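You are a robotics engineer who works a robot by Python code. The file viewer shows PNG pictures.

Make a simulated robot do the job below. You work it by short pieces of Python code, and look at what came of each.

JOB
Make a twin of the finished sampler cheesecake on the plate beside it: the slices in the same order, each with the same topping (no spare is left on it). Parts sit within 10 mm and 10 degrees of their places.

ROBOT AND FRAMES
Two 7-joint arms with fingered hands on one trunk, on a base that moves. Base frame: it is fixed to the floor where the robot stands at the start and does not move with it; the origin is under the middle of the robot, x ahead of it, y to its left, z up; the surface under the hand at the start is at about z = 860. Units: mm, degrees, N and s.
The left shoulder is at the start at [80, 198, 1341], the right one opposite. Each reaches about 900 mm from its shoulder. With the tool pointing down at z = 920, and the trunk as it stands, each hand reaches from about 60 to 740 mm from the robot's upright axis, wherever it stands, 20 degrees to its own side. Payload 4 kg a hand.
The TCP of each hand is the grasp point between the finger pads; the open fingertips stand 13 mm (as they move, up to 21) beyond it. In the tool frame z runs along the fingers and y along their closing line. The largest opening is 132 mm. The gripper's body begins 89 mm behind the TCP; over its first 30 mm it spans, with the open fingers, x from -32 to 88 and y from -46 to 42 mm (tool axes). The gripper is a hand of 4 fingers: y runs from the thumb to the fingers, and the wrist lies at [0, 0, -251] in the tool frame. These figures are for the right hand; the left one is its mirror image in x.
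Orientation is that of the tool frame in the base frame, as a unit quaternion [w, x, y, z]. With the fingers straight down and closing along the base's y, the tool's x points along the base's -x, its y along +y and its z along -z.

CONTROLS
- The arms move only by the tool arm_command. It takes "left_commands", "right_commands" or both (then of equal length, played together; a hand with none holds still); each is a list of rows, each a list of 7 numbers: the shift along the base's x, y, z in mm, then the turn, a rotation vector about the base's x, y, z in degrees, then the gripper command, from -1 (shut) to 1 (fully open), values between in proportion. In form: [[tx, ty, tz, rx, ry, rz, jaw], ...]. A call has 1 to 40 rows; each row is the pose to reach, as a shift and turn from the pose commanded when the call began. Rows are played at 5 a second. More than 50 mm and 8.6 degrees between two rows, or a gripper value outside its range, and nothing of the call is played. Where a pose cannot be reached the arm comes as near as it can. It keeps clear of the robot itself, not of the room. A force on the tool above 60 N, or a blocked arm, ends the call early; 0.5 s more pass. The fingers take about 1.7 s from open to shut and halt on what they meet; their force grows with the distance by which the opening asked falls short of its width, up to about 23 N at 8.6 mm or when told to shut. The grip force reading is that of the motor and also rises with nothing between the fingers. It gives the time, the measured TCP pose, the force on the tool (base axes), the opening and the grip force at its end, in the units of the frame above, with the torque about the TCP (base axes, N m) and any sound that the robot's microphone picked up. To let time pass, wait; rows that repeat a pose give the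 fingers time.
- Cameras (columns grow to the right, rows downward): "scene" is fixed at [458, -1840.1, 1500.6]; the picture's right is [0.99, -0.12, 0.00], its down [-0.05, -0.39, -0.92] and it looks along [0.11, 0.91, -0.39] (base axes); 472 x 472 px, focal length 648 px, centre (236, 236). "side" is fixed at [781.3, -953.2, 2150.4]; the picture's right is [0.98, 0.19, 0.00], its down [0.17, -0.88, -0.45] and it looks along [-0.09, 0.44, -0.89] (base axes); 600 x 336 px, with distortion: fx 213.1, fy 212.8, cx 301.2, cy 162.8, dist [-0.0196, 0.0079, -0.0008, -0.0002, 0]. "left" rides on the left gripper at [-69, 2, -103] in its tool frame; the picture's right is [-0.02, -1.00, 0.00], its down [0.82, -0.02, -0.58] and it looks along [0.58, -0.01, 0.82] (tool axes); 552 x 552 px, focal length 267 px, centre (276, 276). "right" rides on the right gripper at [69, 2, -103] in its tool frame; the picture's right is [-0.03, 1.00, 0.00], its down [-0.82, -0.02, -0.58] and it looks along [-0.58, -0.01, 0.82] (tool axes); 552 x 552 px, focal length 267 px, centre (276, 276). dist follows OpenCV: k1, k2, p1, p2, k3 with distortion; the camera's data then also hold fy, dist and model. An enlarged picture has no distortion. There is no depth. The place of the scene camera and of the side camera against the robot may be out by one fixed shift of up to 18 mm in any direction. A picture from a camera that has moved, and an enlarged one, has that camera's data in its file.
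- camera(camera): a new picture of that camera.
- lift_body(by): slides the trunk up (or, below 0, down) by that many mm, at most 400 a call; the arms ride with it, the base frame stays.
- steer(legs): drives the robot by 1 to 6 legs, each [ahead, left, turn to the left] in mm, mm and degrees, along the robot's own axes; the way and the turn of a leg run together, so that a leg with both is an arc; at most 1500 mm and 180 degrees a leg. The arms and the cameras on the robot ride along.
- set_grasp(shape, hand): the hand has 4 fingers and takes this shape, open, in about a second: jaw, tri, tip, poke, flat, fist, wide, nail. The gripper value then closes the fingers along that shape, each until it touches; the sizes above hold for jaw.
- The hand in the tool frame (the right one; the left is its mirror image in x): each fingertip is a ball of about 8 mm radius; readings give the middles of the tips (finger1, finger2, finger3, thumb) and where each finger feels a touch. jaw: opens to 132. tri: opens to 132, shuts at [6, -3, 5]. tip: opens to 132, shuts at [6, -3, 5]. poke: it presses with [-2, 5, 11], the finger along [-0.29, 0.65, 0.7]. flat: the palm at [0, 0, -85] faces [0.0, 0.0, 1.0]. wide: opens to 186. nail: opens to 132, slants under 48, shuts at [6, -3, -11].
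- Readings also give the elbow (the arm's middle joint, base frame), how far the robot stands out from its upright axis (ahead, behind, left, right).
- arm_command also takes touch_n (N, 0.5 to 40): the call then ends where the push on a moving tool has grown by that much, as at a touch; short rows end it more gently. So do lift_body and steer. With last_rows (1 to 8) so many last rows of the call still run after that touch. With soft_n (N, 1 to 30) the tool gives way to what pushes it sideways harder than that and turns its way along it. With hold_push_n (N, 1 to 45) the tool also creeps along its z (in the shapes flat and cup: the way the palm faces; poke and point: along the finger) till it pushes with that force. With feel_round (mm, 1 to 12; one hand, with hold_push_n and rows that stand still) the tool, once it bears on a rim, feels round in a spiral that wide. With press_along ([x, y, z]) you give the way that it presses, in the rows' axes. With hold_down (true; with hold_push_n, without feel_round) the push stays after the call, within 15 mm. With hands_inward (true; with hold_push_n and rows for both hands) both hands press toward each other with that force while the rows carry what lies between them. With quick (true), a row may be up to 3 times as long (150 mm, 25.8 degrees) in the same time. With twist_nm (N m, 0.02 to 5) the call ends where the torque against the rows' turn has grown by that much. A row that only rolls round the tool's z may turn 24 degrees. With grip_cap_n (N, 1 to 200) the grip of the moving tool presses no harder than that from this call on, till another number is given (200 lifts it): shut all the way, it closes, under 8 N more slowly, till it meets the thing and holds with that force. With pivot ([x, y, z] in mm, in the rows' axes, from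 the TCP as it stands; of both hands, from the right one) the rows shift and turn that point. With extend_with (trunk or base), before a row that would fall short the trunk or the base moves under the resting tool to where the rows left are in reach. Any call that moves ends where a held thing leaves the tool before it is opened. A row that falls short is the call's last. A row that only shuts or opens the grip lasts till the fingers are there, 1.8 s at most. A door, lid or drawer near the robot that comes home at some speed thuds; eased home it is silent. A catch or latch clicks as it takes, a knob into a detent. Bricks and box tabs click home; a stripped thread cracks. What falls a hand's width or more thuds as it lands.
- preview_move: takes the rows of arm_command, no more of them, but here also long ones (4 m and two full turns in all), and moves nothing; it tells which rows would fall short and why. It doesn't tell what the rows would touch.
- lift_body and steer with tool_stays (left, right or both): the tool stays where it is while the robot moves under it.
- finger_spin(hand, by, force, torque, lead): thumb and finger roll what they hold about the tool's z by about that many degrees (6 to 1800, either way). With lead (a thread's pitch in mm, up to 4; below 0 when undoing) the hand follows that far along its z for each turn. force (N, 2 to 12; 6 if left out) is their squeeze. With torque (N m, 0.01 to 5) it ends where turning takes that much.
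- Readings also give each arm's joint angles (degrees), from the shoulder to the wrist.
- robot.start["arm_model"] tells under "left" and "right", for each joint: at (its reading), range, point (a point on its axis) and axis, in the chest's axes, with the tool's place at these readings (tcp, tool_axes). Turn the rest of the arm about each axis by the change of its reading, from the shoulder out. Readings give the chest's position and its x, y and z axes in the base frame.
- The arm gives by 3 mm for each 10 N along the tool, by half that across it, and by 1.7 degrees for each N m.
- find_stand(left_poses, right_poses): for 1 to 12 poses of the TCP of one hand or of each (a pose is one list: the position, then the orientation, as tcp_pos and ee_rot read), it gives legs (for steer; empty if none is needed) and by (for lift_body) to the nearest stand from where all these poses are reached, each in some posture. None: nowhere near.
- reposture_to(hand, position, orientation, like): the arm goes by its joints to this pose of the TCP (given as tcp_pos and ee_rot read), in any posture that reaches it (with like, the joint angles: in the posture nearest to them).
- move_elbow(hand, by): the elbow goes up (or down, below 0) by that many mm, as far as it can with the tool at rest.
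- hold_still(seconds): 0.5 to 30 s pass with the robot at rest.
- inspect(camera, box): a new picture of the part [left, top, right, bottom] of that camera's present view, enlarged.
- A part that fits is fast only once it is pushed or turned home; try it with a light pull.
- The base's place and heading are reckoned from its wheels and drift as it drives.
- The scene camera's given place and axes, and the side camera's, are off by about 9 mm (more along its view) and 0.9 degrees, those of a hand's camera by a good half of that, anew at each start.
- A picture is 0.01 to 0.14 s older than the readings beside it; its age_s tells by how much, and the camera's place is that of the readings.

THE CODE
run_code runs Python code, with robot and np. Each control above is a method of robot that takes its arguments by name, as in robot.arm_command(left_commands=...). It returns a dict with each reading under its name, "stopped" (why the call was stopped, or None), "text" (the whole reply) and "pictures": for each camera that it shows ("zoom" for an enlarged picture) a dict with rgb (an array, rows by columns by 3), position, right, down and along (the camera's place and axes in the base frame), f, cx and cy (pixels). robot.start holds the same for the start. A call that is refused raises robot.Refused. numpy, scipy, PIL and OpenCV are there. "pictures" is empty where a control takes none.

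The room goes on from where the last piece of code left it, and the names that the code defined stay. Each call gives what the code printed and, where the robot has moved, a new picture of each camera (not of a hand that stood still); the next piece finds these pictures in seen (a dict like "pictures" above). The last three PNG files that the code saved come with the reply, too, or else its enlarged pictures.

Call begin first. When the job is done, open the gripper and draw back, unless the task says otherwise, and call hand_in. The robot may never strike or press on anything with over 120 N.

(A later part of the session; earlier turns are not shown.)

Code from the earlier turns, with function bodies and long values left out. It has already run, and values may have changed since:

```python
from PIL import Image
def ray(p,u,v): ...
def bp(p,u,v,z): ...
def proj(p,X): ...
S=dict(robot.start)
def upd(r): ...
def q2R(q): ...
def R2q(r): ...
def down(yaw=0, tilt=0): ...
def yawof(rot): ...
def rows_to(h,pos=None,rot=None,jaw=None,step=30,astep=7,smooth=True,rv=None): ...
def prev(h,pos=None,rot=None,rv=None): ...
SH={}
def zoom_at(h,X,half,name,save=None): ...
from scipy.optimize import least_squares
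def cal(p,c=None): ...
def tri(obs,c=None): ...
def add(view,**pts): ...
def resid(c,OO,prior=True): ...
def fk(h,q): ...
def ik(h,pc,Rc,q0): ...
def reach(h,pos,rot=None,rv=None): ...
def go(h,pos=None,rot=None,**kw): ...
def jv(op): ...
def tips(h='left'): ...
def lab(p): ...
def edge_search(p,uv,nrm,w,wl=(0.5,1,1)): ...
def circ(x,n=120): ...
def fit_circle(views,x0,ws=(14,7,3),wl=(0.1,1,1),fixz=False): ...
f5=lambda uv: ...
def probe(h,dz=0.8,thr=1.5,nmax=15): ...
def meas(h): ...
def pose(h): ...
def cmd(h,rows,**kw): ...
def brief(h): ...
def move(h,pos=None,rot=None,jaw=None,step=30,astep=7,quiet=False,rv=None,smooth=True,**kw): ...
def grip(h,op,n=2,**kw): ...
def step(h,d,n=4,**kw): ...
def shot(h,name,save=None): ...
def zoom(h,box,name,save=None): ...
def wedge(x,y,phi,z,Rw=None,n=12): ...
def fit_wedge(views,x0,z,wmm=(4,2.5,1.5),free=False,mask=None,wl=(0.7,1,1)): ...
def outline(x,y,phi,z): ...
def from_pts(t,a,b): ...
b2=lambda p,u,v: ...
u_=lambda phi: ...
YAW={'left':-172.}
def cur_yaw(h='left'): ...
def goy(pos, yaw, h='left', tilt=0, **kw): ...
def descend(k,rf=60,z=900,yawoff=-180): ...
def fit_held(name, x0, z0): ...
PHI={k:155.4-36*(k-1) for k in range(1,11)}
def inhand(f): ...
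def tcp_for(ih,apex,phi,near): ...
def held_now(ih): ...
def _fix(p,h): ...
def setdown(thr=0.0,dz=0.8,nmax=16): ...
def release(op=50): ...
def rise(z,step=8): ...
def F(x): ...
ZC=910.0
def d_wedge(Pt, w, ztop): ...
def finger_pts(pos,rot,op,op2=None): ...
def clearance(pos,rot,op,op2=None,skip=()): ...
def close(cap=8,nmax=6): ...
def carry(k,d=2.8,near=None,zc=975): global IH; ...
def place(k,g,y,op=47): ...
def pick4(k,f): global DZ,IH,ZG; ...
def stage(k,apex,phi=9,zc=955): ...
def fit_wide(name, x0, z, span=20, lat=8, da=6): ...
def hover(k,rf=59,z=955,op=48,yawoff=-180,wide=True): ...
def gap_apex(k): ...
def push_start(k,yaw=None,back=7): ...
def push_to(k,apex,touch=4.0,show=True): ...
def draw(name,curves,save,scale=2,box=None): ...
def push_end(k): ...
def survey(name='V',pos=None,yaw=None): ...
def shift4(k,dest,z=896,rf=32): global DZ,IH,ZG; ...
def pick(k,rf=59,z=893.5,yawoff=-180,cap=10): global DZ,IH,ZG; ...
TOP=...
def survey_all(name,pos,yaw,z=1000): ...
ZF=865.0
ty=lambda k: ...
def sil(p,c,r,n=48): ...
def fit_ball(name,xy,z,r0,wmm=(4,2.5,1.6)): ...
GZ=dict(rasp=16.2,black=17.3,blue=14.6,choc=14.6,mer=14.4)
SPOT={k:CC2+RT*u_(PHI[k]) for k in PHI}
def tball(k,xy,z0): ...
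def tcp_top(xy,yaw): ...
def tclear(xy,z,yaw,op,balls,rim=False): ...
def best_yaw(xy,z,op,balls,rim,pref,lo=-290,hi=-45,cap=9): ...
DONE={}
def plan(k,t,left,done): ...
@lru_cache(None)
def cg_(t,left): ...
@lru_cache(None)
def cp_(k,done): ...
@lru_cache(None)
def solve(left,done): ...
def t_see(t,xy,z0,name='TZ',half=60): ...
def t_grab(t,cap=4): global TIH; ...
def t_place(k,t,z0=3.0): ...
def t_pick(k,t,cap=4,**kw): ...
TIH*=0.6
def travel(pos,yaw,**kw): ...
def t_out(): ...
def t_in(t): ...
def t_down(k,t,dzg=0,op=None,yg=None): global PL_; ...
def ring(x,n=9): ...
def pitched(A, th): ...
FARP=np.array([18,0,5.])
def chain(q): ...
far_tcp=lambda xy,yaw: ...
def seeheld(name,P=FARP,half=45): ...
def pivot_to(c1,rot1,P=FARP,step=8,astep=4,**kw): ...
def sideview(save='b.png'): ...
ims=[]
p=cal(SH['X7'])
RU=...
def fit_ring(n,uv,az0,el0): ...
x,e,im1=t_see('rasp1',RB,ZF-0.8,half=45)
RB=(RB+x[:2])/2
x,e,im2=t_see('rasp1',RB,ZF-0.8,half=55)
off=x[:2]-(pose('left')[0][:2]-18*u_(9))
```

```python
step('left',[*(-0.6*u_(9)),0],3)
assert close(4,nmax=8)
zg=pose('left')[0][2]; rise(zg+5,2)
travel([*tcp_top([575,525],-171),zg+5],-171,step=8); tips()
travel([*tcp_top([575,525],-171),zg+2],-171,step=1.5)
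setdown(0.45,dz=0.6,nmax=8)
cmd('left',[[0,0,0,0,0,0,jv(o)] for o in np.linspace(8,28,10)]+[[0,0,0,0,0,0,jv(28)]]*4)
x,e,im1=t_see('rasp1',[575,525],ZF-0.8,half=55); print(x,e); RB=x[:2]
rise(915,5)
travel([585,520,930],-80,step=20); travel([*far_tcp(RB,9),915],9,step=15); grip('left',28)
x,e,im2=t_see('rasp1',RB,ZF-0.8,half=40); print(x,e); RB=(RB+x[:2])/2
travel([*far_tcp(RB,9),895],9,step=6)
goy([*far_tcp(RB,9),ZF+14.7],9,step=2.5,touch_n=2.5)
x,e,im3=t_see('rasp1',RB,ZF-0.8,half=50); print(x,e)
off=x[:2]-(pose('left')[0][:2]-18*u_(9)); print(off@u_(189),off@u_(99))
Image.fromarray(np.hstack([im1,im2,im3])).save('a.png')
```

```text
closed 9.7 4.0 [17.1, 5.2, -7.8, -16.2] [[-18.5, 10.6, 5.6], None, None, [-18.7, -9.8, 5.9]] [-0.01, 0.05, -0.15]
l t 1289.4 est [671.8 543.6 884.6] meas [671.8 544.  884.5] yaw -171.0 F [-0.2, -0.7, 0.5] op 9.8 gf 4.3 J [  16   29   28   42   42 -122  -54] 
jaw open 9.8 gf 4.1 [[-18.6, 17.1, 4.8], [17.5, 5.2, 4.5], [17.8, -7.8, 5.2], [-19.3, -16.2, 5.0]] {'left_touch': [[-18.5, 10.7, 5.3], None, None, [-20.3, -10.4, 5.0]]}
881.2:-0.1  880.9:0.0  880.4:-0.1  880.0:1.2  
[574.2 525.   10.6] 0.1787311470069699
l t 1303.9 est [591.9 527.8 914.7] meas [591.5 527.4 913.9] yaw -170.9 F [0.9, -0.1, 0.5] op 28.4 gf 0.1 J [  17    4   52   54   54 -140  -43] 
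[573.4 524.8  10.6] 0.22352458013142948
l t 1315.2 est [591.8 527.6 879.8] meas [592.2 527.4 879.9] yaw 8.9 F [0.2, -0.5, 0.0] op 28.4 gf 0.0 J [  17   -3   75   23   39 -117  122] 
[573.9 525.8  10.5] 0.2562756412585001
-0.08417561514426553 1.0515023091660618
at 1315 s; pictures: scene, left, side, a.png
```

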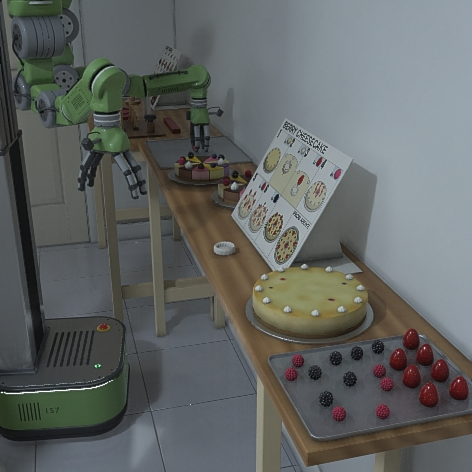

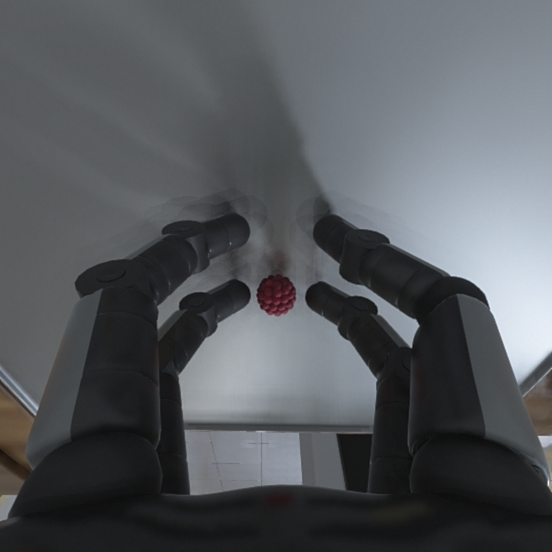

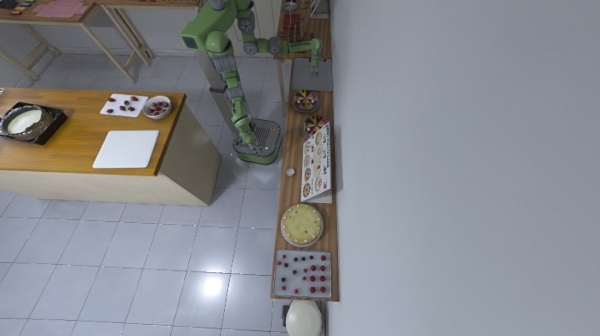

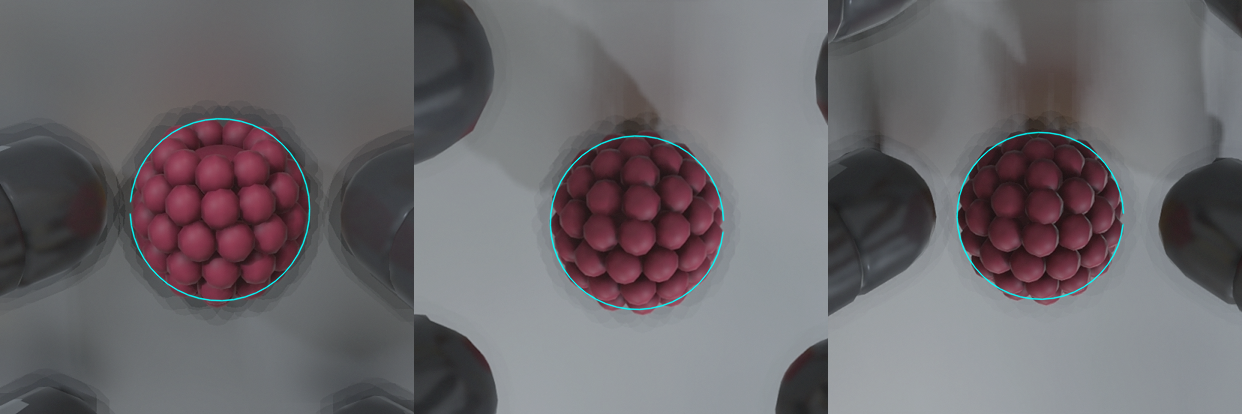

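```python
step('left',[*(0.9*u_(99)+0.4*u_(189)),0],3)
assert close(4,nmax=8)
zg=pose('left')[0][2]; im1=seeheld('X1'); rise(zg+12,2); r=upd(robot.hold_still(seconds=1.5)); tips()
assert S['left_fingertips'][1][1]-S['left_fingertips'][2][1]>28
pivot_to([600,528,895],pitched(189,30))
pivot_to([630,535,897],pitched(189,60))
pivot_to([640,538,893],pitched(189,77),step=5,astep=3); tips()
assert S['left_fingertips'][1][1]-S['left_fingertips'][2][1]>28
pivot_to([640,538,879.5],pitched(189,77),step=1.8,astep=2,touch_n=2.0)
f0=step('left',[0,0,0],6)['left_mean force']; print(f0)
setdown(f0[2]+0.55,dz=0.6,nmax=10)
p_,rr=pose('left'); print(p_+rr.apply(FARP)); tips()
ims=[im1,seeheld('X5',half=55)]
for seg in([4,8,12,15,18,20,22,24],[27,30,30,30]):
    cmd('left',[[0,0,0,0,0,0,jv(o)] for o in seg for _ in(0,1)]); print(S['left_opening'],[q[1] for q in S['left_fingertips']])
    ims.append(seeheld('X6',half=55))
Image.fromarray(np.vstack([np.hstack(ims[:2]),np.hstack(ims[2:])])).save('a.png')
```

```text
closed 2.7 3.6 [7.1, 15.8, -17.8, -5.2] [None, [18.0, 8.6, 5.8], [18.8, -12.2, 5.0], None] [0.05, -0.01, 0.06]
l t 1320.4 est [591.3 528.3 891.5] meas [591.9 528.9 891.2] yaw 8.9 F [-0.4, 0.1, 0.2] op 2.7 gf 4.0 J [  16   -4   77   23   40 -119  122] 
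jaw open 2.7 gf 3.6 [[-17.6, 7.1, 5.6], [17.1, 15.8, 5.4], [18.1, -17.8, 5.0], [-19.3, -5.2, 4.9]] {'left_touch': [None, [18.7, 9.5, 4.8], [19.2, -11.6, 5.5], None]}
pinch [600.1 527.7 895. ] pitch 30.0 [ 18. -32.  80.  55.  30. -87. 106.] elbow [196.6, 411.9, 1095.3] [-0.2, 0.2, -0.4] None
pinch [629.7 535.  897.2] pitch 59.9 [ 21. -40.  64.  71.  29. -42.  80.] elbow [131.1, 391.9, 1056.1] [-0.5, -0.2, 0.8] None
pinch [639.9 537.8 893.2] pitch 77.0 [ 23. -31.  40.  79.  57. -20.  41.] elbow [113.6, 384.6, 1017.3] [-0.1, -0.2, -0.5] None
jaw open 2.7 gf 4.4 [[-17.6, 7.1, 5.6], [18.0, 16.0, 4.2], [18.1, -17.8, 5.0], [-19.3, -5.2, 4.9]] {'left_touch': [None, [18.1, 9.0, 5.4], [18.4, -12.3, 6.3], None]}
pinch [640.1 538.  879.5] pitch 77.0 [ 23. -29.  36.  79.  60. -19.  37.] elbow [115.8, 383.8, 1014.6] [0.3, -1.2, 1.0] None
[0.07, -0.11, 0.17]
897.6:0.0  896.9:-0.0  896.4:-0.2  896.1:0.2  895.1:-0.1  894.5:-0.1  894.1:-0.1  893.4:-0.3  892.8:-0.3  892.2:1.1  
[640.  537.7 873.6]
jaw open 2.7 gf 3.5 [[-17.6, 7.1, 5.6], [18.1, 15.2, 3.6], [18.1, -17.8, 5.0], [-19.3, -5.2, 4.9]] {'left_touch': [None, [17.9, 8.8, 5.0], [19.2, -11.4, 3.7], None]}
23.0 [20.3, 18.9, -18.7, -19.5]
29.4 [23.7, 23.0, -23.8, -23.9]
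at 1349 s; pictures: scene, left, side, a.png
```

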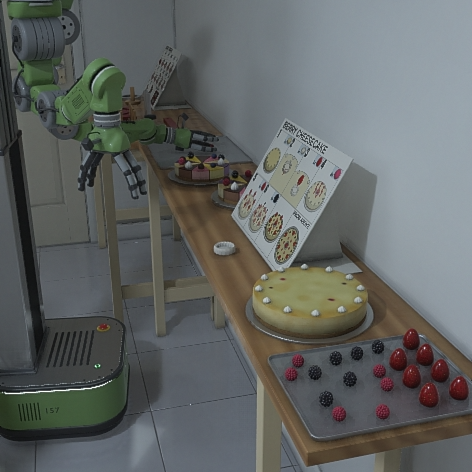

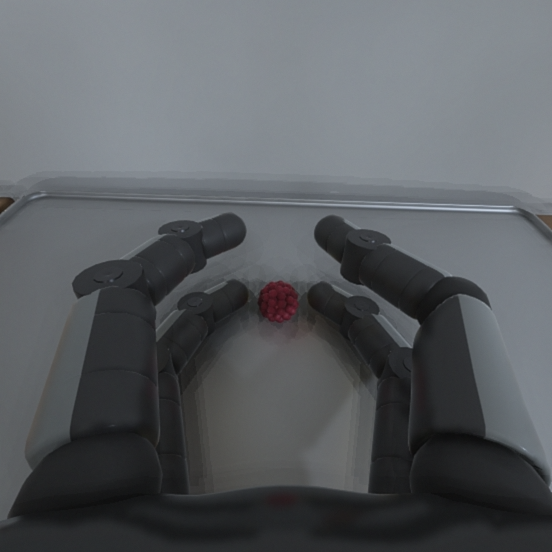

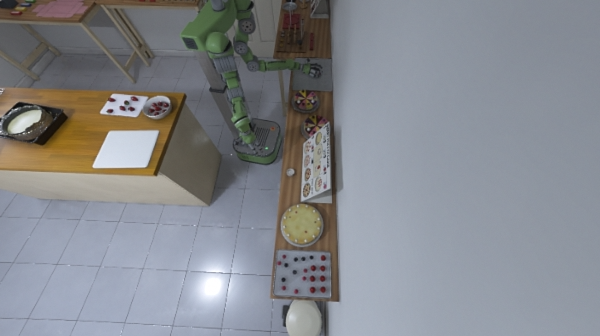

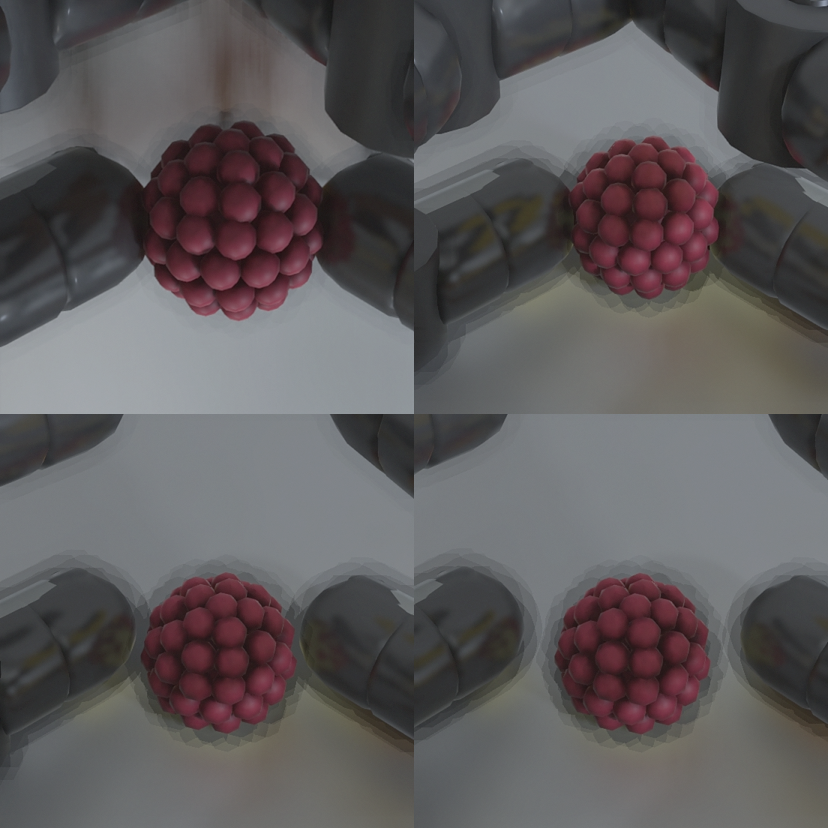

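```python
p=cal(SH['X6']); RB=bp(p,(634-414)/0.75,(653-414)/0.75,ZF+10.5)[:2]; x,e=fit_ball('X6',RB,ZF+10.5,10.3); RB=x[:2]; print(RB,e)
pivot_to([636,537,912],pitched(189,75),step=4)
pivot_to([600,530,925],pitched(189,35))
pivot_to([552,523,925],pitched(189,0)); YAW['left']=9
zoom_at('left',[*RB,ZF+10],35,'W5','a.png')
p=cal(SH['W5']); d=np.array(p['position'])-[*RB,ZF+10.2]; print('el',np.degrees(np.arcsin(d[2]/np.linalg.norm(d))),d)
p=shot('scene','sc');u,v=proj(p,[*RB,880])[0]; z=zoom('scene',[u-20,v-10,u+20,v+30],'sz','b.png')
```

```text
[634.4 537. ] 0.24982394035380792
pinch [636.2 537.6 911.7] pitch 75.2 [ 23. -36.  48.  78.  49. -23.  51.] elbow [110.6, 383.0, 1028.6] [0.5, 0.3, -0.7] None
pinch [600.1 530.3 925. ] pitch 35.1 [ 20. -34.  77.  66.  32. -88. 105.] elbow [183.2, 407.2, 1078.6] [-0.4, -0.1, -0.8] None
pinch [551.9 523.4 924.8] pitch 0.1 [  17.  -10.   85.   28.   47. -130.  129.] elbow [276.2, 435.4, 1145.6] [-0.3, -0.1, 0.3] None
el 88.04647950060075 [  4.3   3.3 158.6]
at 1356 s; pictures: scene, left, side, a.png, b.png
```

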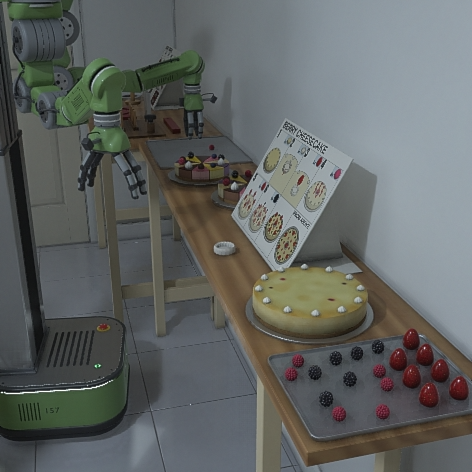

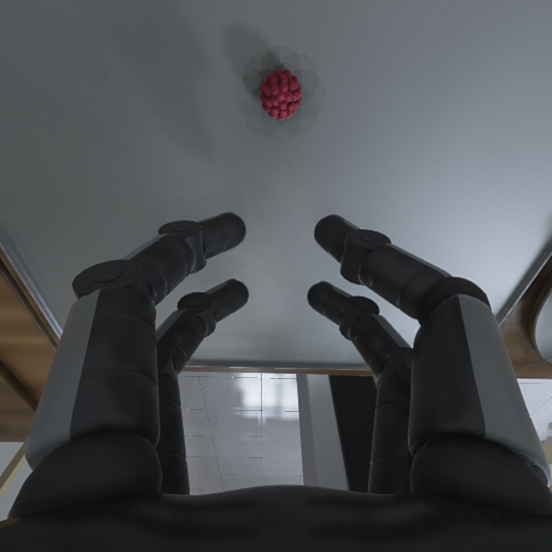

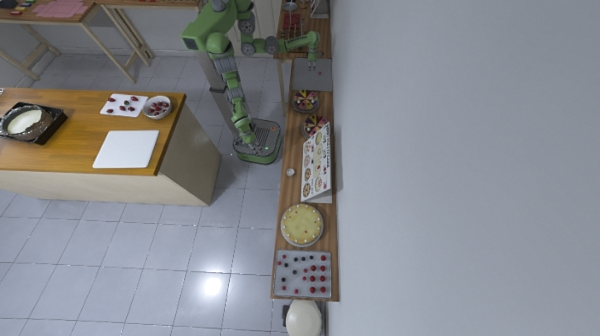

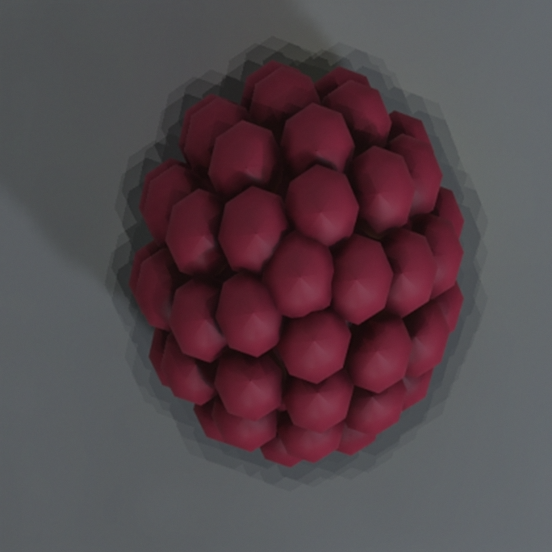

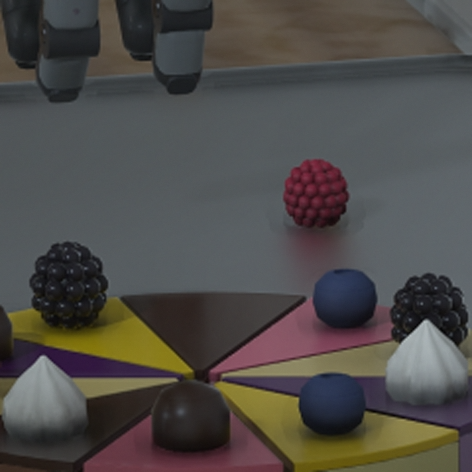

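```python
x,e=fit_ball('W5',RB,ZF+10,10.3); print(x); TOP['rasp1']=x[:2]
GZ['rasp']=15.0
balls=[np.array(b) for j,(n,xy) in DONE.items() for b in tball(n,xy,ZC)]
for dr,dl in((0,0),(1.5,0),(2,0),(2,1),(2,-1)):
    print(dr,dl,[(y,round(float(tclear(SPOT[3]+dr*u_(PHI[3])+dl*u_(PHI[3]+90),ZC+15.2,y,26,balls)),1)) for y in range(-149,-128,3)])
travel([575,520,960],-80,step=20)
t_pick(3,'rasp1',op=28,yg=-140)
r=upd(robot.hold_still(seconds=2.0)); tips()
```

```text
[636.3 538.1  10.2]
0 0 [(-149, -1.4), (-146, 0.5), (-143, 2.5), (-140, 3.2), (-137, 1.9), (-134, 0.8), (-131, -0.2)]
1.5 0 [(-149, -0.1), (-146, 1.8), (-143, 3.6), (-140, 2.6), (-137, 1.5), (-134, 0.4), (-131, -0.6)]
2 0 [(-149, 0.3), (-146, 2.2), (-143, 3.7), (-140, 2.5), (-137, 1.3), (-134, 0.3), (-131, -0.6)]
2 1 [(-149, 0.0), (-146, 1.8), (-143, 3.6), (-140, 3.3), (-137, 2.1), (-134, 1.1), (-131, 0.1)]
2 -1 [(-149, 0.7), (-146, 2.6), (-143, 2.9), (-140, 1.7), (-137, 0.6), (-134, -0.5), (-131, -1.4)]
{'op': 28, 'yg': -140, 'yp': np.float64(-140.0), 'gz': 15.0} 99 2.9493152327620518
hover [636.3 538.1] [636.1 537.6  10.2] 0.16941398537384506
l t 1370.4 est [650.2 549.3 880.1] meas [651.  549.5 880.3] yaw -140.0 F [-0.5, -0.9, 0.1] op 27.7 gf 0.0 J [  17   20   44   33   41 -120  -26] 
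down [636.2 537.4  10.2] 0.19938898780155456 open 27.7
off along x, y of tool -0.3880032637101034 0.11721189012500283
closed 10.0 3.6 [16.8, 4.4, -8.8, -16.3] [[-19.1, 10.9, 4.9], None, None, [-18.5, -9.7, 5.5]] [0.25, 0.18, -0.3]
l t 1374.2 est [649.8 549.4 900.1] meas [648.6 549.6 900. ] yaw -139.9 F [-1.5, 0.2, -0.1] op 10.0 gf 3.5 J [  17   19   48   33   43 -123  -24] 
held [636.5 537.   10. ] [636.1 537.1  10.1] 0.252060587267448 [-0.4  0.5] 10.0 3.5 [16.8, 4.4, -6.6, -16.3]
jaw open 10.0 gf 3.8 [[-18.3, 16.8, 4.8], [17.7, 4.4, 5.3], [18.1, -6.6, 4.9], [-18.3, -16.3, 5.2]] {'left_touch': [[-19.0, 11.2, 5.6], None, None, [-18.7, -10.8, 4.9]]}
at 1376 s; pictures: scene, left, side, a.png, b.png
```

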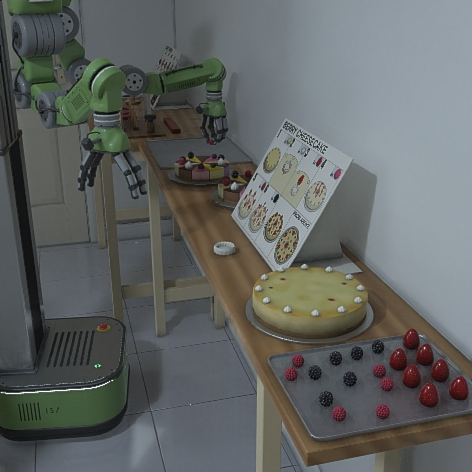

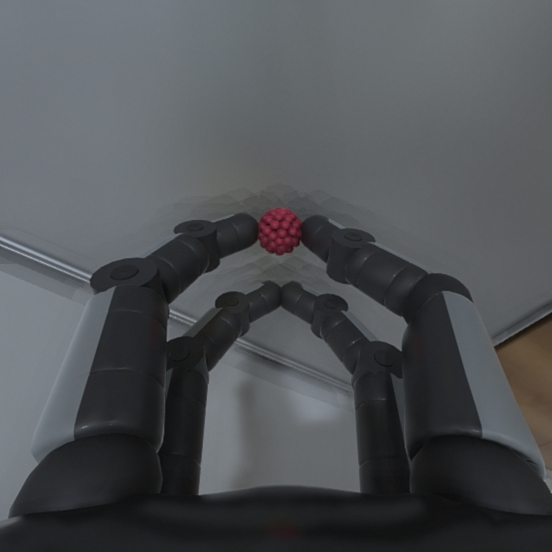

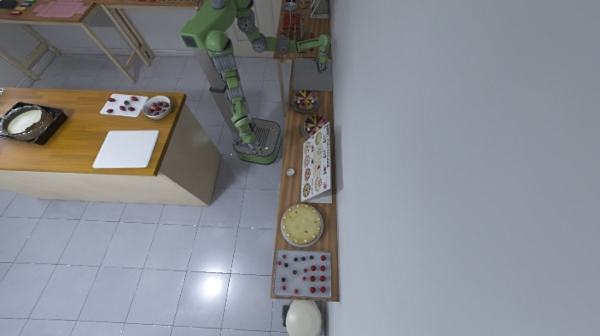

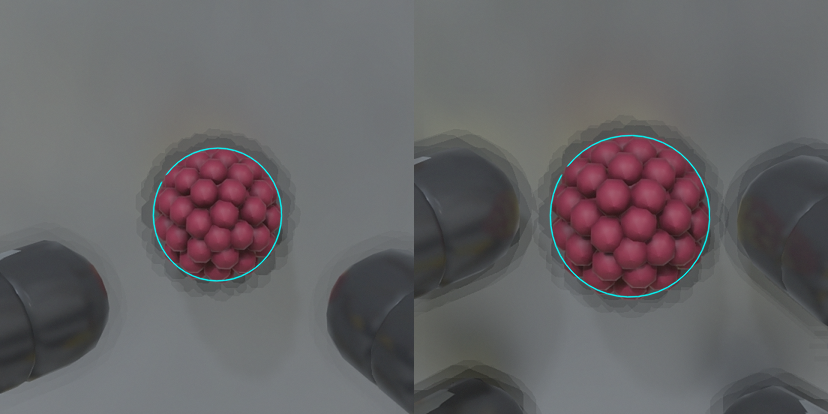

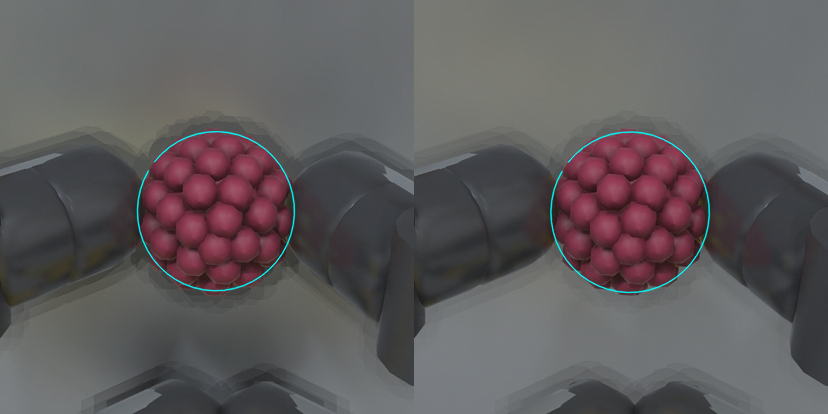

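```python
print(PL_,TIH,SPOT[3],PHI[3],YAW)
print(tips())
```

```text
{'op': 28, 'yg': -140, 'yp': np.float64(-140.0), 'gz': 15.0, 'zg': np.float64(880.1579)} [-0.4  0.5] [586.1 266.9] 83.4 {'left': np.float64(-139.94253432141988)}
jaw open 10.0 gf 3.8 [[-18.3, 16.8, 4.8], [17.7, 4.4, 5.3], [18.1, -6.6, 4.9], [-18.3, -16.3, 5.2]] {'left_touch': [[-19.0, 11.2, 5.6], None, None, [-18.7, -10.8, 4.9]]}
None
at 1376 s; pictures: none, as the robot has not moved
```

```python
PL_['yp']=-142.0; SPOT[3]=SPOT[3]+1.2*u_(PHI[3])
t_out(); tips(); t_place(3,'rasp1')
```

```text
jaw open 10.0 gf 3.8 [[-18.3, 16.8, 4.8], [17.7, 4.4, 5.3], [18.1, -6.6, 4.9], [-18.3, -16.3, 5.2]] {'left_touch': [[-19.2, 11.4, 5.5], None, None, [-17.8, -9.6, 4.8]]}
l t 1380.1 est [559.9 549.  968.1] meas [559.9 548.5 968.2] yaw -140.2 F [-0.5, 0.4, 0.1] op 10.0 gf 4.2 J [  20   -8   78   41   58 -145  -13] 
over spot [-0.2  0. ] 10.116528184378948 0.284698480740894
l t 1387.4 est [600.  280.  928.2] meas [599.  280.3 928.2] yaw -142.1 F [-0.1, -1.7, -0.1] op 9.9 gf 3.7 J [ -14   -2   73   33   48 -131    9] 
927.6:-0.3  926.5:0.1  925.8:-0.1  925.2:-0.5  924.8:0.7  
open 25.0 [20.8, 20.6, -20.9, -20.4]
released [-1.  0.] 0.14970202892461568
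l t 1398.0 est [600.1 279.5 944.7] meas [600.9 279.7 944.6] yaw -142.3 F [0.5, -0.4, -0.3] op 25.0 gf 0.1 J [ -14   -1   76   31   49 -133   11] 
l t 1399.4 est [599.8 279.5 968.3] meas [599.2 279.6 969. ] yaw -142.3 F [0.0, -0.4, 0.1] op 25.0 gf 0.1 J [ -14   -1   80   29   52 -137   14] 
after [-0.3  0.2] 0.15655211633095525
at 1399 s; pictures: scene, left, side, c.png
```

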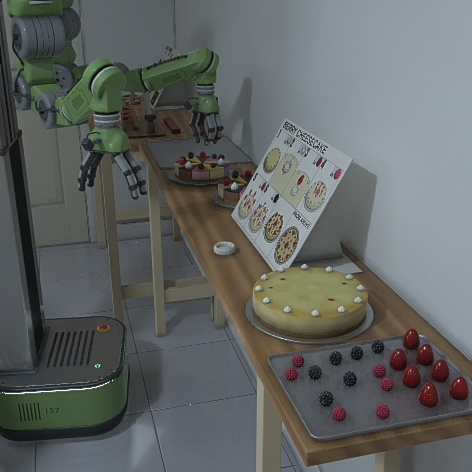

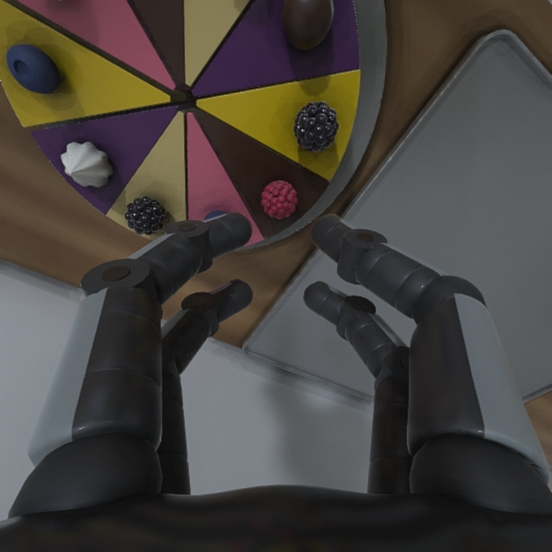

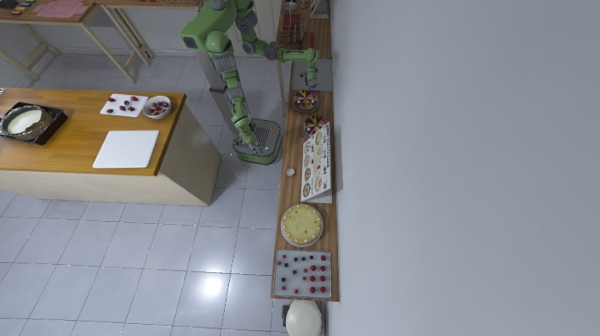

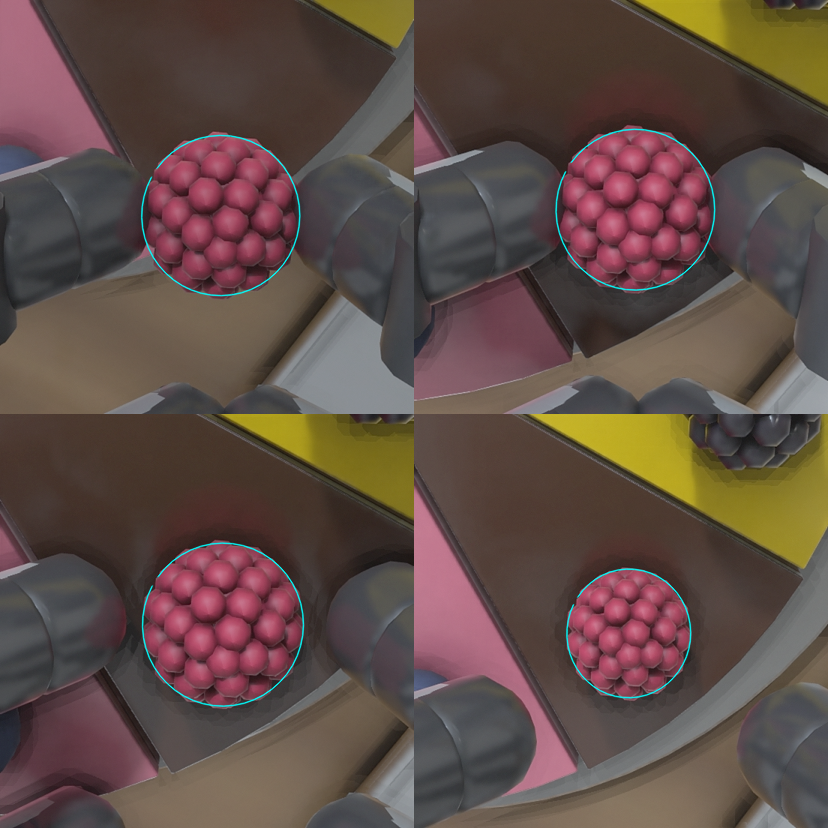

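```python
rise(1000,10)
goy([565,199,1000],-171,jaw=jv(110))
a=shot('left','fin_twin',False)
Image.fromarray(robot.camera(camera='left')['pictures']['left']['rgb']).resize((1104,1104),Image.LANCZOS).save('twin.png')
```

```text
l t 1400.9 est [599.9 279.6 999.7] meas [600.  279.9 999.1] yaw -142.3 F [-0.5, -0.8, -0.1] op 25.0 gf 0.1 J [ -14    0   85   25   55 -142   17] 
l t 1402.7 est [ 564.9  198.8 1000.1] meas [ 564.7  198.4 1000.4] yaw -170.9 F [0.5, 0.0, -0.3] op 109.3 gf 0.0 J [ -25   -1   84   29   58 -146    2]
at 1403 s; pictures: scene, left, side, twin.png
```

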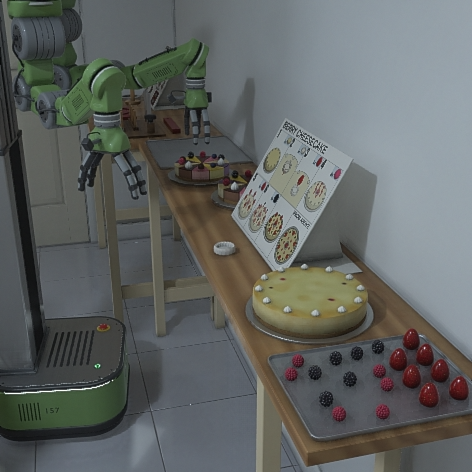

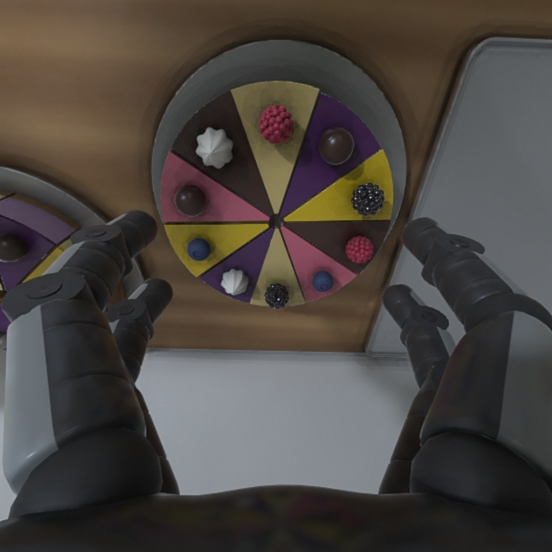

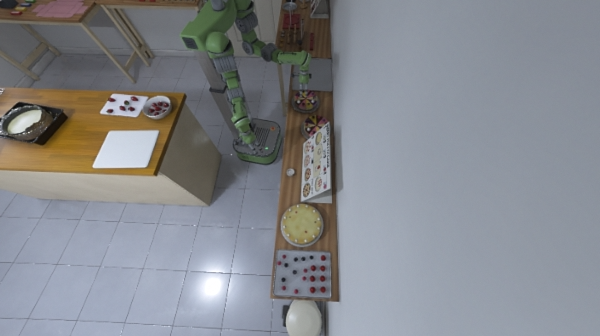

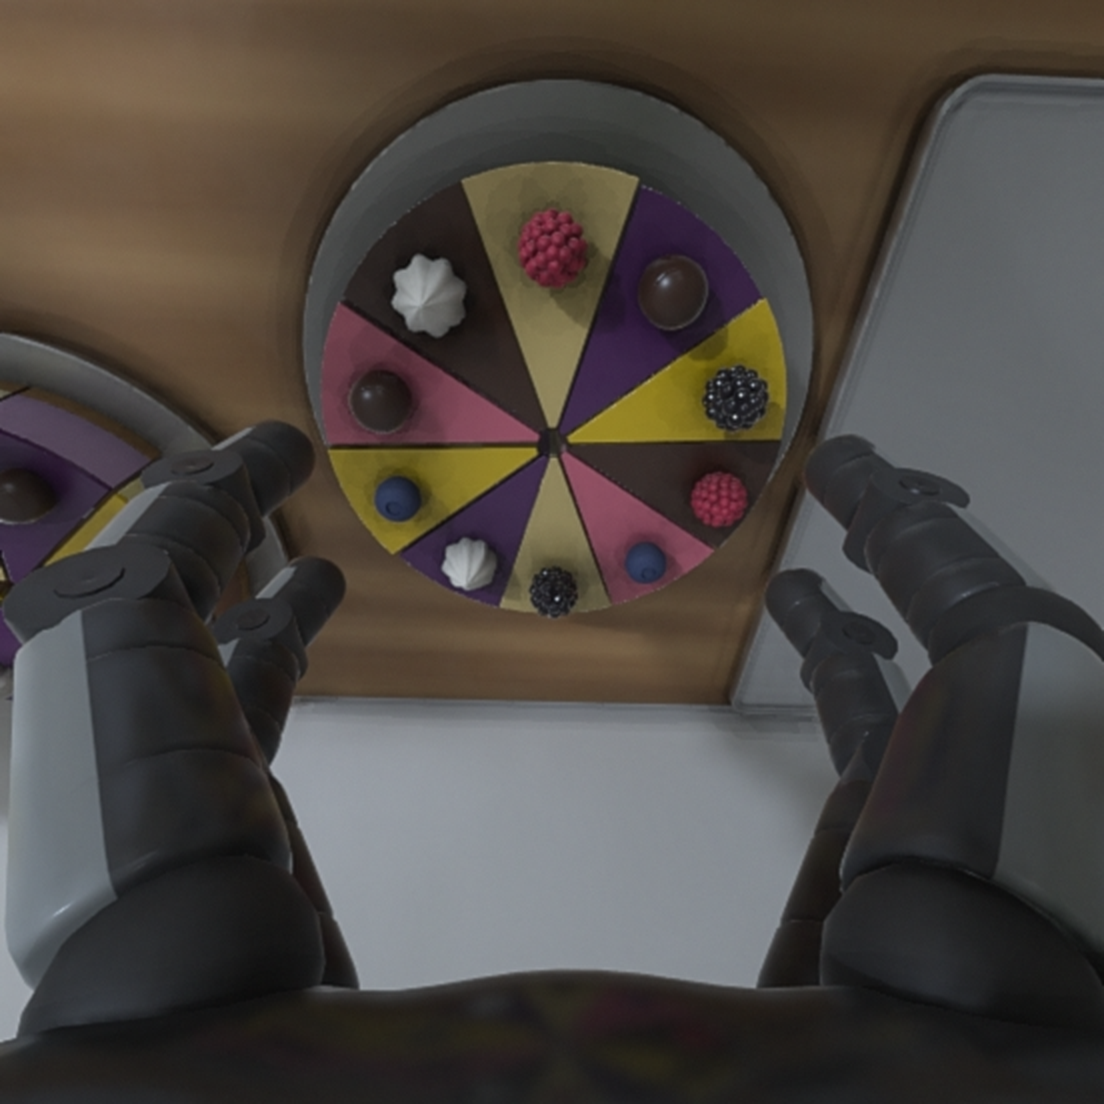

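```python
pt=SH['fin_twin']
print([ (k,np.round(SH[k]['position'])) for k in ('m1_f','m2_f','m3_f','m0','V','U','V1','V2','V3','P250')])
print(robot.preview_move(left_commands=rows_to('left',[640,120,1030],down(-250),step=40,astep=8))['text'][:600])
```

```text
[('m1_f', array([ 530.,  -30., 1183.])), ('m2_f', array([ 578.,  134., 1153.])), ('m3_f', array([ 561.,  -10., 1112.])), ('m0', array([ 386.,   64., 1090.])), ('V', array([ 582.,  247., 1103.])), ('U', array([ 560.,  240., 1009.])), ('V1', array([ 603.,  164., 1103.])), ('V2', array([ 492.,  186., 1103.])), ('V3', array([ 498.,  186., 1104.])), ('P250', array([ 615.,  185., 1134.]))]
every row is in reach
left fingertips at the last pose, as now bent (base frame): [[575.0, 116.0, 1025.0], [587.0, 82.0, 1025.0], [705.0, 126.0, 1025.0], [693.0, 161.0, 1025.0]]
at 1403 s; pictures: scene, side
```

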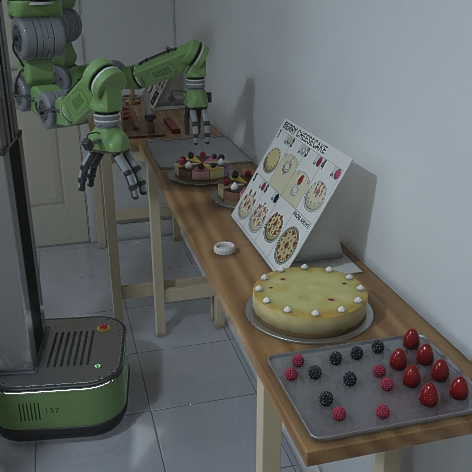

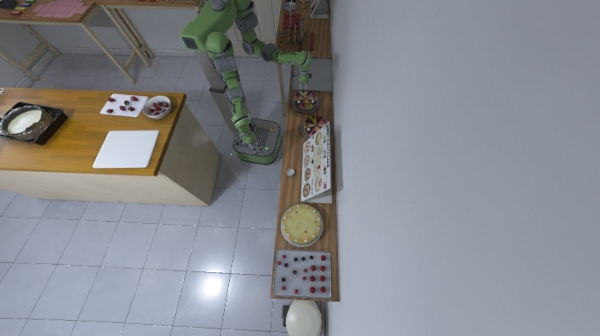

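```python
import cv2
rise(1030,10)
travel([640,120,1030],-250,step=20,astep=6)
pm=shot('left','fin_model')
zm=zoom_at('left',[700,-28,910],110,'fin_mz','model.png')
def rect(p,c,z,R=125,s=3):
    g=np.arange(-R,R,1/s)
    V,U=np.meshgrid(g,g,indexing='ij')
    X=np.stack([c[0]-V,c[1]-U,np.full_like(U,z)],-1).reshape(-1,3)
    uv=proj(p,X).reshape(U.shape+(2,)).astype(np.float32)
    return cv2.remap(p['rgb'],uv[...,0],uv[...,1],cv2.INTER_CUBIC)
Image.fromarray(np.hstack([rect(zm,(700,-28),910),rect(pt,(578.6,201.3),910)])).save('cmp.png')
```

```text
l t 1404.0 est [ 564.7  198.9 1030.1] meas [ 564.2  199.2 1030.2] yaw -170.9 F [0.6, 0.2, -0.3] op 109.4 gf 0.1 J [ -25    1   89   23   62 -150    6]
at 1408 s; pictures: scene, left, side, model.png, cmp.png
```

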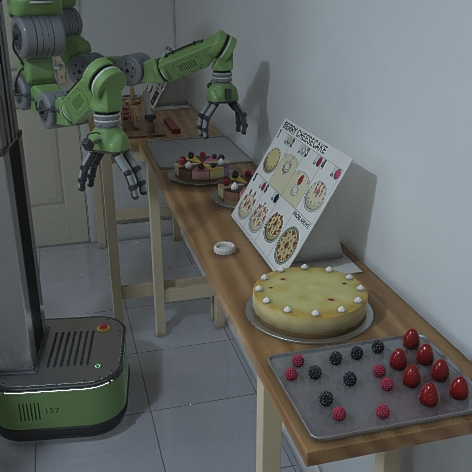

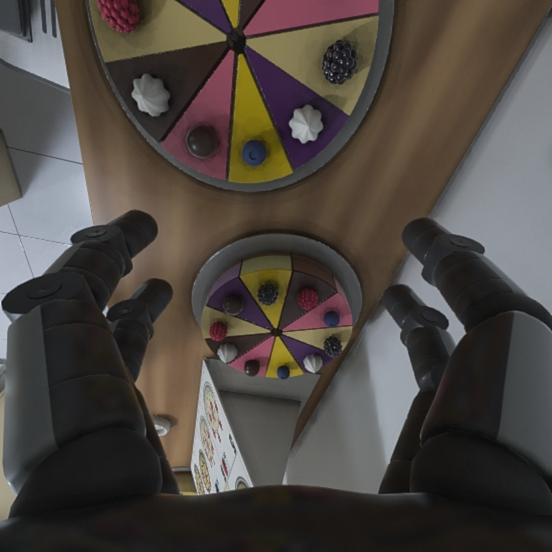

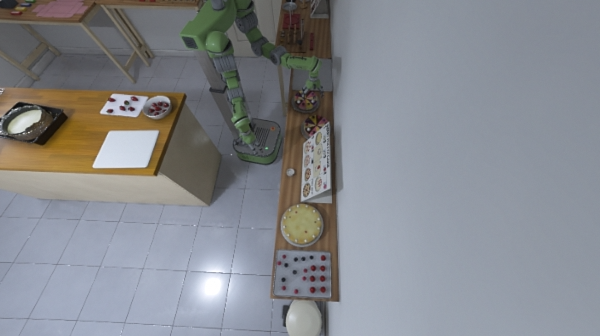

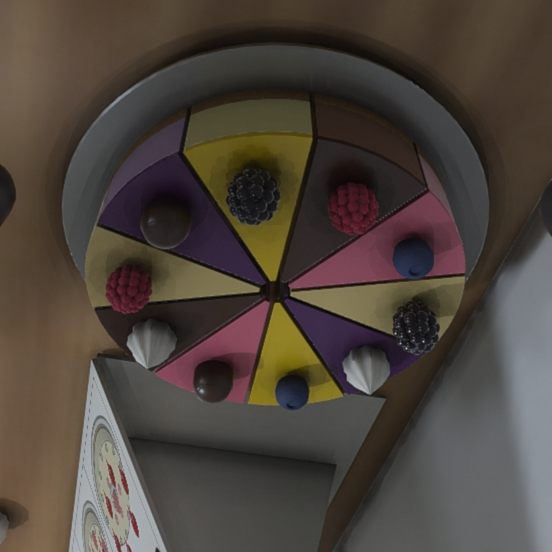

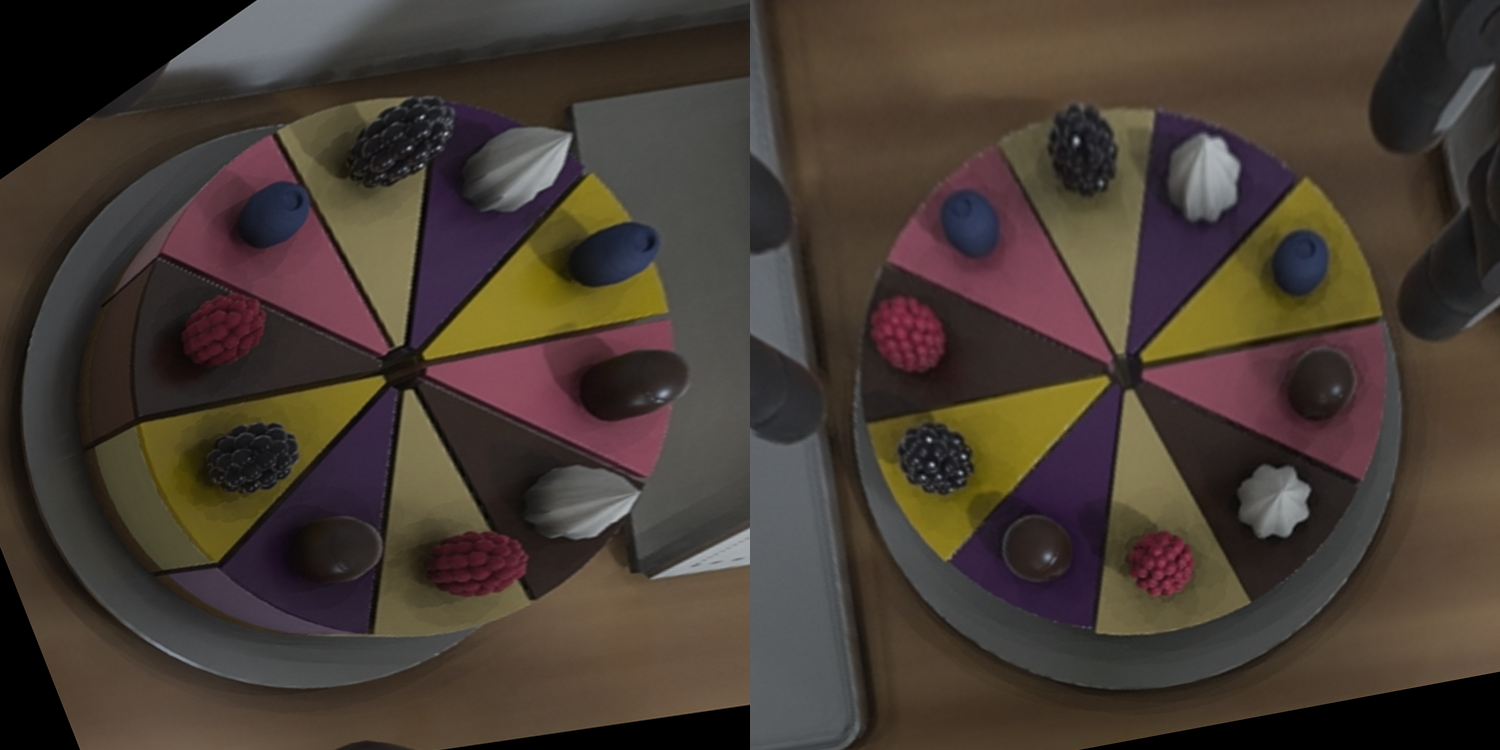

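```python
travel([590,200,1040],-171,step=20,astep=6)
travel([590,470,1040],-171,step=20,astep=6,jaw=1.0)
r=robot.hold_still(seconds=2)
print(r['text'][:900])
zoom('scene',[160,125,260,225],'fin_sc','fin_scene.png');
```

```text
t: 1418.1
left_tcp_pos: [591.2, 470.2, 1039.0]
left_ee_rot: [0.002, 0.997, 0.077, 0.001]
left_ft_force: [0.2, 0.0, -0.4]
left_mean force: [0.05, 0.03, 0.44]
left_torque: [-0.02, 0.02, -0.01]
left_opening: 131.0
left_finger_force: 0.0
left_shape: jaw
left_fingertips: [[-18.2, 74.8, 5.1], [17.3, 74.1, 4.5], [17.3, -73.7, 5.5], [-18.7, -74.0, 4.9]]
left_joint angles: [9.9, -1.1, 91.6, 25.9, 69.0, -157.9, -22.2]
left_elbow: [307.0, 420.1, 1188.9]
right_tcp_pos: [334.1, -340.3, 1008.5]
right_ee_rot: [-0.005, -0.499, 0.866, 0.0]
right_ft_force: [-0.8, 0.1, 0.8]
right_mean force: [-0.03, 0.07, -0.09]
right_torque: [-0.01, 0.0, 0.01]
right_opening: 131.9
right_finger_force: 0.1
right_shape: jaw
right_fingertips: [[17.8, 74.4, 4.9], [-17.8, 74.0, 5.6], [-18.2, -74.2, 4.3], [17.4, -74.6, 4.4]]
right_joint angles: [60.3, -24.0, 96.4, 45.9, 105.3, 163.9, -104.8]
right_elbow: [193.1, -88.9, 1149.7]
t
at 1418 s; pictures: scene, left, side, fin_scene.png
```

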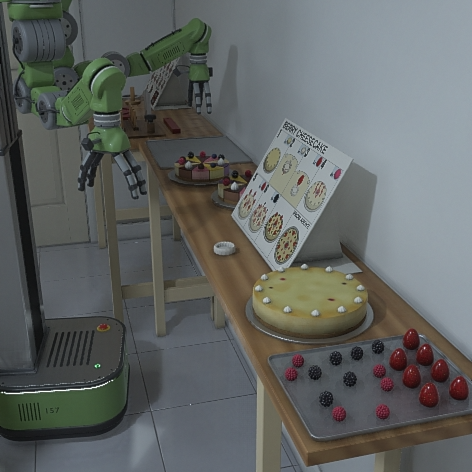

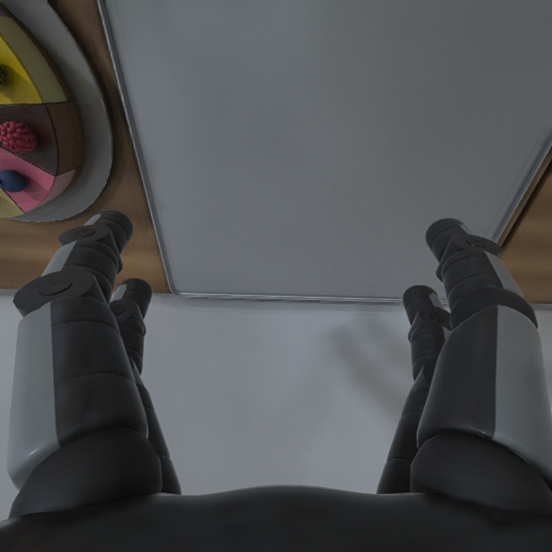

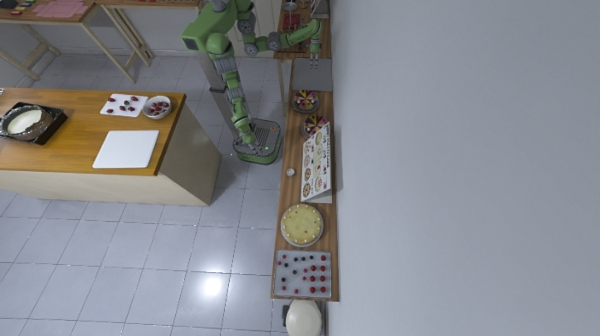

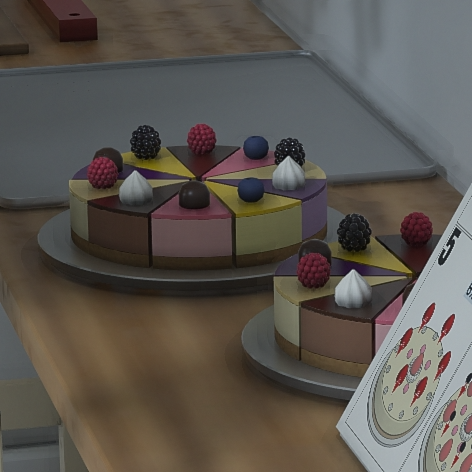

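Request:
hand_in()

```text
Handed in.
```

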